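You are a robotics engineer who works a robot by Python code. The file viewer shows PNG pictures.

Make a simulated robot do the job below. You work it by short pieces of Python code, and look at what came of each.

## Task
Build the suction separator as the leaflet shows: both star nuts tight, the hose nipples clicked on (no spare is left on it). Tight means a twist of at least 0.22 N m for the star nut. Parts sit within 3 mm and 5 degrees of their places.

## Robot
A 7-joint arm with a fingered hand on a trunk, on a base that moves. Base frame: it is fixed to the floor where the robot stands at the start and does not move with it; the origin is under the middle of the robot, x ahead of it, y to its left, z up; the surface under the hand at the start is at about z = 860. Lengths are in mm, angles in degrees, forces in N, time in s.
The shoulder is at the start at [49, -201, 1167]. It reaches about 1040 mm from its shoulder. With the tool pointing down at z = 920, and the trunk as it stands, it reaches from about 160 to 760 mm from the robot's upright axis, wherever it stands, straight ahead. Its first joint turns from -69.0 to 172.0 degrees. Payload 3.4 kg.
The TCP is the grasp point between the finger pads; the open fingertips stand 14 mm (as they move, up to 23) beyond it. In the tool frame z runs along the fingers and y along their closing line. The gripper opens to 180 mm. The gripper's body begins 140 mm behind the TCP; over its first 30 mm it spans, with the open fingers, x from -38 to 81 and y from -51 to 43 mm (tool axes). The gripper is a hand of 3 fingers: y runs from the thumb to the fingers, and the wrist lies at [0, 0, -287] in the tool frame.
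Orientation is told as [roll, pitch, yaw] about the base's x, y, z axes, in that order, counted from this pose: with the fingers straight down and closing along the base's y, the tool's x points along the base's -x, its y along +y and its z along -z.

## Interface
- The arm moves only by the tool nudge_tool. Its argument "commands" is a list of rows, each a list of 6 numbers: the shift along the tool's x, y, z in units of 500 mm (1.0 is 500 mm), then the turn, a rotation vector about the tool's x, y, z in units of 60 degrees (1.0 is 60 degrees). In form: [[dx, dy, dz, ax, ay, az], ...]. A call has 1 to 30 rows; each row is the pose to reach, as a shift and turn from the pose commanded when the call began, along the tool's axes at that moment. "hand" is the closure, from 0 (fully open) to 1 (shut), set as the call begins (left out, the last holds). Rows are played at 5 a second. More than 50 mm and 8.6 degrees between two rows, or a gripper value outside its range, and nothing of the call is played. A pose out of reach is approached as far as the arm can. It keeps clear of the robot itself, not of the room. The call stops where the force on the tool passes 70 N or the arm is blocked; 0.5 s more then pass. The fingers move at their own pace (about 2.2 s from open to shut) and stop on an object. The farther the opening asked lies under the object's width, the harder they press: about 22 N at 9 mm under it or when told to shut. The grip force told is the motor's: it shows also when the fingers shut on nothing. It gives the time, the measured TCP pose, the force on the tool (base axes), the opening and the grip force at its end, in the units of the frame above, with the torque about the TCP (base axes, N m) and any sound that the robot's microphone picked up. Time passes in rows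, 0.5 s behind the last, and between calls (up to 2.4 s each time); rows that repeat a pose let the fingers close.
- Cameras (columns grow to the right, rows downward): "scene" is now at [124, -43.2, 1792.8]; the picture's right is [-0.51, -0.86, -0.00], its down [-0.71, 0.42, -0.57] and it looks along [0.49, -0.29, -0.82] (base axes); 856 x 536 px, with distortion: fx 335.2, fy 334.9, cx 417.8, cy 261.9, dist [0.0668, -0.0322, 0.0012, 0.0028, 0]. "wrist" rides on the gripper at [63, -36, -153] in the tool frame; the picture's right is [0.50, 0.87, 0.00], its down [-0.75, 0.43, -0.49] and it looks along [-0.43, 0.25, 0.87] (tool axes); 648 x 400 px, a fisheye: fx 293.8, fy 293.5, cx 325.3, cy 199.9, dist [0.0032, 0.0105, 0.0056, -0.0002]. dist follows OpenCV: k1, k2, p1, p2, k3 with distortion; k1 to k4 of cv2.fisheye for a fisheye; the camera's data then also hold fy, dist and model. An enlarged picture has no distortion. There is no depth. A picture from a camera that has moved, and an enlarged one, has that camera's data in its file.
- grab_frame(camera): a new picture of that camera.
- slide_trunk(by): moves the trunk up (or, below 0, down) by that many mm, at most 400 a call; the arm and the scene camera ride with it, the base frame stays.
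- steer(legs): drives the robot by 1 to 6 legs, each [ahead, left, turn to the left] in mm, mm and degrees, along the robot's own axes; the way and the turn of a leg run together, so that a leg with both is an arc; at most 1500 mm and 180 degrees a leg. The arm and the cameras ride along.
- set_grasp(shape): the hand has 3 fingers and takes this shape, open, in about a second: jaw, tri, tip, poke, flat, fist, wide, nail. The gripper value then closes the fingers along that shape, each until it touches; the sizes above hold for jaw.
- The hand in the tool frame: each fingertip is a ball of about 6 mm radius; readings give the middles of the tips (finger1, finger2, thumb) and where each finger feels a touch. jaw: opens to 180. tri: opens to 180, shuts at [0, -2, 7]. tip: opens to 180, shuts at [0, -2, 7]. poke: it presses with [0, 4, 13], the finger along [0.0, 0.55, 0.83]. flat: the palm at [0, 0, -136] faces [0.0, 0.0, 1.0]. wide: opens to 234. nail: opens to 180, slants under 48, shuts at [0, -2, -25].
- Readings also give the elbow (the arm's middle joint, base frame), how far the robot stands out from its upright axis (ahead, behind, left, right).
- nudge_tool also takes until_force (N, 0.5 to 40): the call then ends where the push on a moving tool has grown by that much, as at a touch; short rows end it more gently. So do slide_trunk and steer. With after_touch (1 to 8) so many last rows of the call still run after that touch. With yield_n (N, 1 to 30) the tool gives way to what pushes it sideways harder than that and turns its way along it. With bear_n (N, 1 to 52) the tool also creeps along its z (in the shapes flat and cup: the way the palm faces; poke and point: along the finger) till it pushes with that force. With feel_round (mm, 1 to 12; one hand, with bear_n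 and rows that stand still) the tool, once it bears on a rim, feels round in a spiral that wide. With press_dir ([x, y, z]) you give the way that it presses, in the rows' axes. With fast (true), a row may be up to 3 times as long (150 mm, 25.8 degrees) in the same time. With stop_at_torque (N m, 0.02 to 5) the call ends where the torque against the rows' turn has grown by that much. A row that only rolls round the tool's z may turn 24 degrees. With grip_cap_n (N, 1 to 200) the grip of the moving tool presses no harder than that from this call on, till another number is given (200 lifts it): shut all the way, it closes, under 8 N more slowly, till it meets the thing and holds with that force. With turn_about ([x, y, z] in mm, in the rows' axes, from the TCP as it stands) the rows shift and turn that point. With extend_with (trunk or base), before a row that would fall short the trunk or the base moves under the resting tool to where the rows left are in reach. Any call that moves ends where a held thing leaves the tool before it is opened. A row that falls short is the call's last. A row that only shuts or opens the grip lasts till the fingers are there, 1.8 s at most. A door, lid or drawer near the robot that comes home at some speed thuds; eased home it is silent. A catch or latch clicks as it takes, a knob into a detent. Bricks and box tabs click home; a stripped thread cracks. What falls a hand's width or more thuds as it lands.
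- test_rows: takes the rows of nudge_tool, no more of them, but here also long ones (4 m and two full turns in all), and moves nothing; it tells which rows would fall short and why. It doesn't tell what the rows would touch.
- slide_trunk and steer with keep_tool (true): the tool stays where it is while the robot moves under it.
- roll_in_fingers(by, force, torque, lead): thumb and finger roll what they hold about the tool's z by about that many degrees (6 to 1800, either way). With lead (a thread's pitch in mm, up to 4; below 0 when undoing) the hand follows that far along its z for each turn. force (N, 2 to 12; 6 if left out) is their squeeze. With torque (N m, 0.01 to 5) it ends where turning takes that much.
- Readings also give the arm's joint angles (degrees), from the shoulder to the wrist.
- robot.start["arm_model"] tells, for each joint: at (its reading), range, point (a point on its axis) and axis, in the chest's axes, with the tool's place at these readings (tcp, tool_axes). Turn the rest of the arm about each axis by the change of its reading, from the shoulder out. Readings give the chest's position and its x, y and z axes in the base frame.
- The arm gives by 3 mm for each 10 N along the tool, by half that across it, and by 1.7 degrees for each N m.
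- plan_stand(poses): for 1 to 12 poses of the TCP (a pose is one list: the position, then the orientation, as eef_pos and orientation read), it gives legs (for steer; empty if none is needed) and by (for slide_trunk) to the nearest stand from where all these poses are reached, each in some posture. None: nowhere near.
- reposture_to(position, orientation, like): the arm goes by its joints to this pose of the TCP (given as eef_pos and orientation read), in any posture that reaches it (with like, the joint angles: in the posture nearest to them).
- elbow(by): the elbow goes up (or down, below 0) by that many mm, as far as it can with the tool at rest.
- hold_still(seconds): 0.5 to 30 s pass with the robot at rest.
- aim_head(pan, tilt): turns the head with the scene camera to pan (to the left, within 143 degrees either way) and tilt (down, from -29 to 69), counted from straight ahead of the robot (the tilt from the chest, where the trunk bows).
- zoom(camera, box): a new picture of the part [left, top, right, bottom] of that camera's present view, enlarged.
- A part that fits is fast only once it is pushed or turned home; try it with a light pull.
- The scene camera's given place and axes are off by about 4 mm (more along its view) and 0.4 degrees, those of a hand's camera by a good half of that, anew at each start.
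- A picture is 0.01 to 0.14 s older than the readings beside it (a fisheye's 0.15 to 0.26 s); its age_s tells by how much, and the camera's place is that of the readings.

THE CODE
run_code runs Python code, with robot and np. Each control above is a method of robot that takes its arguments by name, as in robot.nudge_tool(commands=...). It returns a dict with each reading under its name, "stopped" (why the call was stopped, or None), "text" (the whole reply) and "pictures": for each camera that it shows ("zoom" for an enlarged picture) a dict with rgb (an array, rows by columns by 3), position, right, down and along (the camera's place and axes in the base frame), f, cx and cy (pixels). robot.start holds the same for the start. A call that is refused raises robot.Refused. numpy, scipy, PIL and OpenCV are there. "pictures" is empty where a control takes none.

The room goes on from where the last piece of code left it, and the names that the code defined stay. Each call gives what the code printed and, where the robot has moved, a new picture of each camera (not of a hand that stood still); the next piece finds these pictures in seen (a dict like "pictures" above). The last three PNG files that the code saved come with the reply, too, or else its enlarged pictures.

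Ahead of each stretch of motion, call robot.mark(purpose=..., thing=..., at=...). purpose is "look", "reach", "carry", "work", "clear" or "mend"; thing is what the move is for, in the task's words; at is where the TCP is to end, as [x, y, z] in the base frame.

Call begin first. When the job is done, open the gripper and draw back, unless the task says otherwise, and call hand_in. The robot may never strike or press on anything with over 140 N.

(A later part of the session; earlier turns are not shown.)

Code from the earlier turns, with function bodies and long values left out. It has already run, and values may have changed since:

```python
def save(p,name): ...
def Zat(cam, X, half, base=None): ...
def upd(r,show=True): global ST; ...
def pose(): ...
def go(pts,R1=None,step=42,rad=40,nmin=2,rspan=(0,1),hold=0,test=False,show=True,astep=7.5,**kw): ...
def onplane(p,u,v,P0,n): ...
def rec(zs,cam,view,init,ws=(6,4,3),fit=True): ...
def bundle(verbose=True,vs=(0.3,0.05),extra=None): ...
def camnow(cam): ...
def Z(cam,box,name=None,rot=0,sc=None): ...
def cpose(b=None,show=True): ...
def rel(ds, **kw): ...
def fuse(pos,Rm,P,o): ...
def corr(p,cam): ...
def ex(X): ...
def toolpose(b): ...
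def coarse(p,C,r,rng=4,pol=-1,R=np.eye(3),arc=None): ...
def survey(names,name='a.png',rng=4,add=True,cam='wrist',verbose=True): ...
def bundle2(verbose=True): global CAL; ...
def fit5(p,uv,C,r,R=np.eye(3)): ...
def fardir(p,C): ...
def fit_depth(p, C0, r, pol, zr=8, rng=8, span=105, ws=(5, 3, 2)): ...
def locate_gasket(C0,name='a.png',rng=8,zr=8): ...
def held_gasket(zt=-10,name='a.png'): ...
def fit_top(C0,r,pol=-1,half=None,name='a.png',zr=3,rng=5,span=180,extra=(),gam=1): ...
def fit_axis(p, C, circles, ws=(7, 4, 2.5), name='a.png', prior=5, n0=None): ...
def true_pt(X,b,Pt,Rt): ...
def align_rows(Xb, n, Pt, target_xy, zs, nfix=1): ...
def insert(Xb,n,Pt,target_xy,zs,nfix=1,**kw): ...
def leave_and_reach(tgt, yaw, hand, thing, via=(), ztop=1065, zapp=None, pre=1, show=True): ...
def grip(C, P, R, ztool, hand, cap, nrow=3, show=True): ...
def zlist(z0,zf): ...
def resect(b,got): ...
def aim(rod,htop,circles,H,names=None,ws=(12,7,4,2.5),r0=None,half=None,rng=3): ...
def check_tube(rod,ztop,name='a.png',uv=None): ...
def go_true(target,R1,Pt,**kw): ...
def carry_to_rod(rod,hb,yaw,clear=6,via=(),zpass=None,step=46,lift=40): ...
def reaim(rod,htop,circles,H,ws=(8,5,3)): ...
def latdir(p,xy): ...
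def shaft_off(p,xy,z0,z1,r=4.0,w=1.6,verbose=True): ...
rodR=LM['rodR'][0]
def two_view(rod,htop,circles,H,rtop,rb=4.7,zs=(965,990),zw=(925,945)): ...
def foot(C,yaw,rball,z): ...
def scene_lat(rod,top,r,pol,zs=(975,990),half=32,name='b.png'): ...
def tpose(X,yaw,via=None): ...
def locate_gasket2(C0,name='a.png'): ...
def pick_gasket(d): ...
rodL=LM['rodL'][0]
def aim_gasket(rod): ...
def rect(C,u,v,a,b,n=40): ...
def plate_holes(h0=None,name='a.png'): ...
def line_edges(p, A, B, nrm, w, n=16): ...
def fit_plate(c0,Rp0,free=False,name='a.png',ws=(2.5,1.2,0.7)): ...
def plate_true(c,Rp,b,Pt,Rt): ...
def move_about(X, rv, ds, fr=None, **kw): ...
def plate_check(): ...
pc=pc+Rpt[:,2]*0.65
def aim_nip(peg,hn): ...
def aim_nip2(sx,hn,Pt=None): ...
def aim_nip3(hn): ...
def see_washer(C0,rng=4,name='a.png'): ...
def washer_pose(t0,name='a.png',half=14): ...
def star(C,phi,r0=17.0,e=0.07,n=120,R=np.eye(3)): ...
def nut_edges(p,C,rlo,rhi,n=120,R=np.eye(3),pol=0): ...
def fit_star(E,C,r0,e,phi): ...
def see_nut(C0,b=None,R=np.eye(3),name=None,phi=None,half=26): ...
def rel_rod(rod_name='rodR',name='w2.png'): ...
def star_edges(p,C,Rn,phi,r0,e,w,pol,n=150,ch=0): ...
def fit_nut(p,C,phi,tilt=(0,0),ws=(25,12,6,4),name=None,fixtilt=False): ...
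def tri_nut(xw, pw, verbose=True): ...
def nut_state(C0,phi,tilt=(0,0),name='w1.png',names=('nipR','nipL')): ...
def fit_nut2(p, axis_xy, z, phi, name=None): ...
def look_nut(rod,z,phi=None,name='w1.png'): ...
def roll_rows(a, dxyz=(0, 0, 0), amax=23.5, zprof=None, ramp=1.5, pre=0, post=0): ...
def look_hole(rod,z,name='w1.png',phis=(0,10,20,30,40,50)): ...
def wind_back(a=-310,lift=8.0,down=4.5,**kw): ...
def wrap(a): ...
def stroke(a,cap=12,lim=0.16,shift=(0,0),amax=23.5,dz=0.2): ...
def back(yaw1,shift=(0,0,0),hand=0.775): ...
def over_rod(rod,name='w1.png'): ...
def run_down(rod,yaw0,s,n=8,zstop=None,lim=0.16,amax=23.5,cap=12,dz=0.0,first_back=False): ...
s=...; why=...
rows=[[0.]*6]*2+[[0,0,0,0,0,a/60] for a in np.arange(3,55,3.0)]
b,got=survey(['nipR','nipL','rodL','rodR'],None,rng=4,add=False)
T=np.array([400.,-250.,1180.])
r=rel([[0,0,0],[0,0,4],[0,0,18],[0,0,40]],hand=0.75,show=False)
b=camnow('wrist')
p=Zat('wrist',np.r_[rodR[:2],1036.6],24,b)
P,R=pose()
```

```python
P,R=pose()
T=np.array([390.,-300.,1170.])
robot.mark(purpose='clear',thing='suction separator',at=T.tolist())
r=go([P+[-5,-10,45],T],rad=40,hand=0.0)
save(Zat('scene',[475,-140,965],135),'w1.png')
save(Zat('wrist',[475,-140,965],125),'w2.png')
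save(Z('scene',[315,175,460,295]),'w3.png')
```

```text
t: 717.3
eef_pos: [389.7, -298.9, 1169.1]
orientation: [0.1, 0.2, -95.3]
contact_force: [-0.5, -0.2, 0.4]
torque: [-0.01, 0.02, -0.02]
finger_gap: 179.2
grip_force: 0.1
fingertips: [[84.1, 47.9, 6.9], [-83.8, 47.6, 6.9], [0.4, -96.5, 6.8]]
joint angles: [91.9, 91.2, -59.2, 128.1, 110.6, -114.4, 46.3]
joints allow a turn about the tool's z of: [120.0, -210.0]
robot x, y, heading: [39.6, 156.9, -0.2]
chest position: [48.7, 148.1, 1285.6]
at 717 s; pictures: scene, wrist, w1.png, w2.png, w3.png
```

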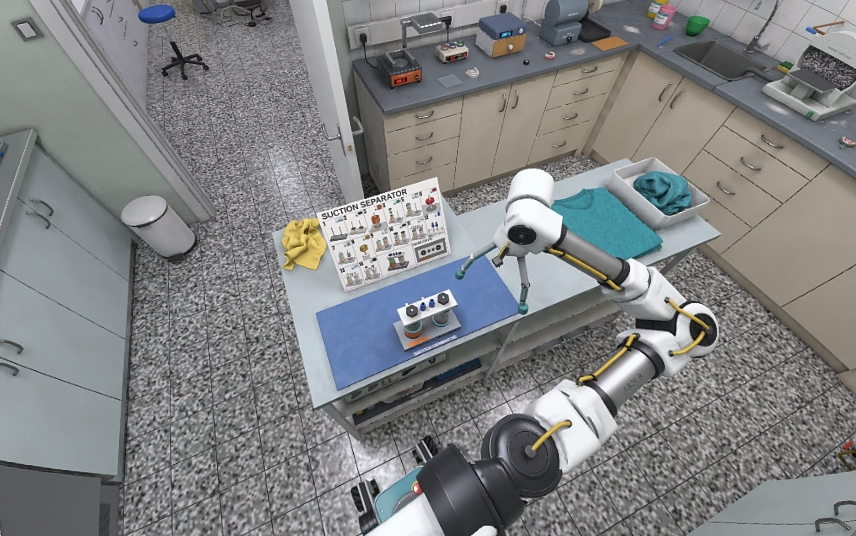

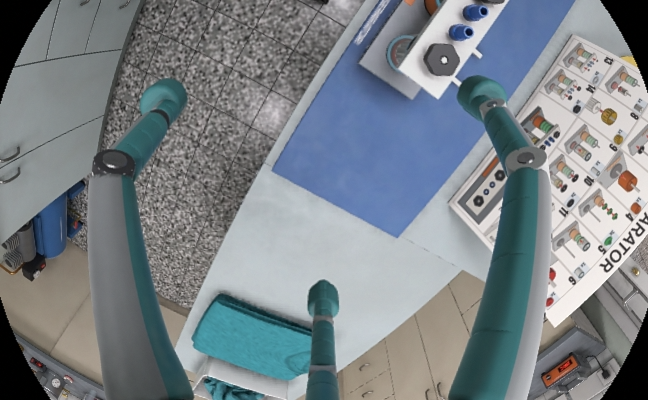

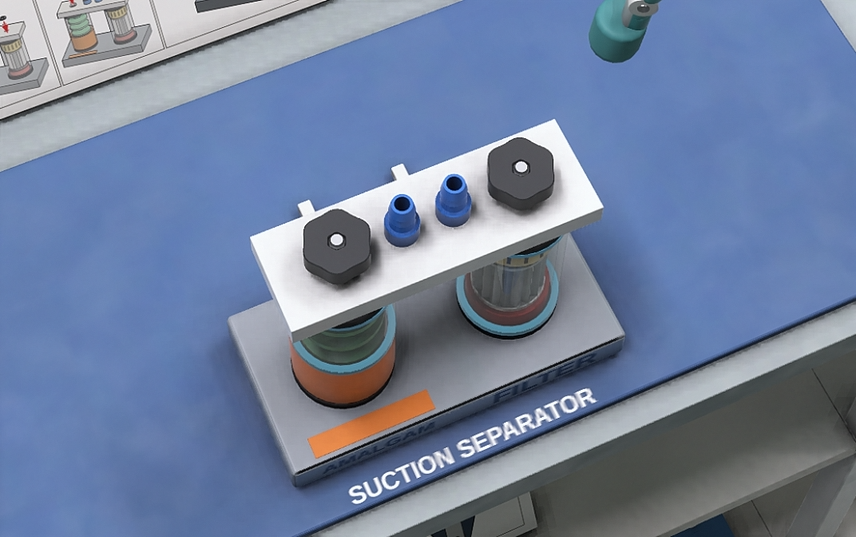

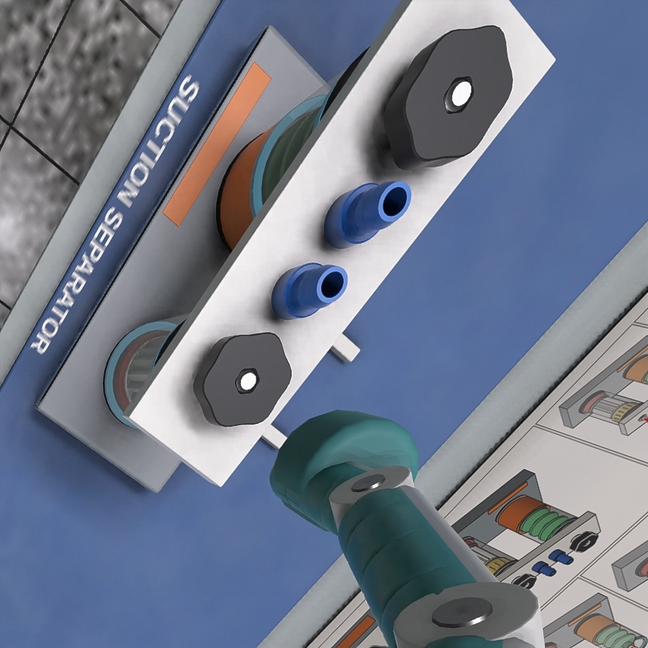

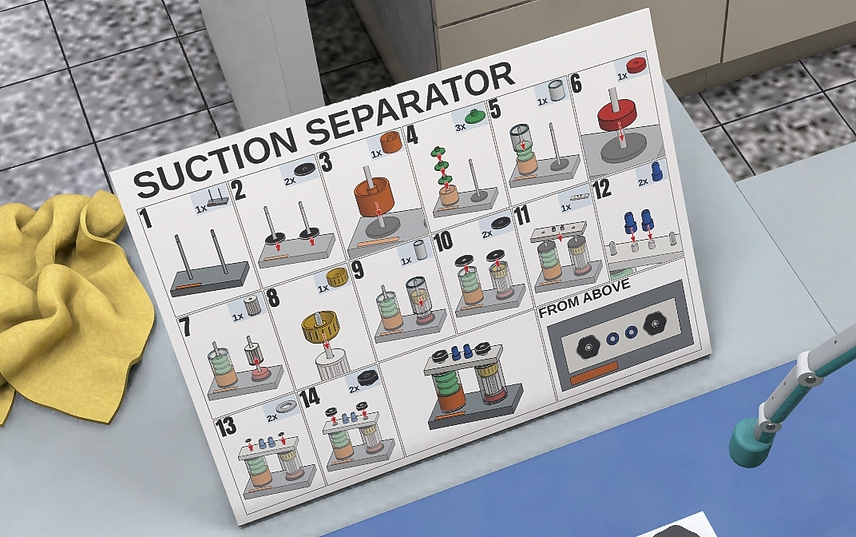

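Request:
hand_in()

```text
Handed in.
```

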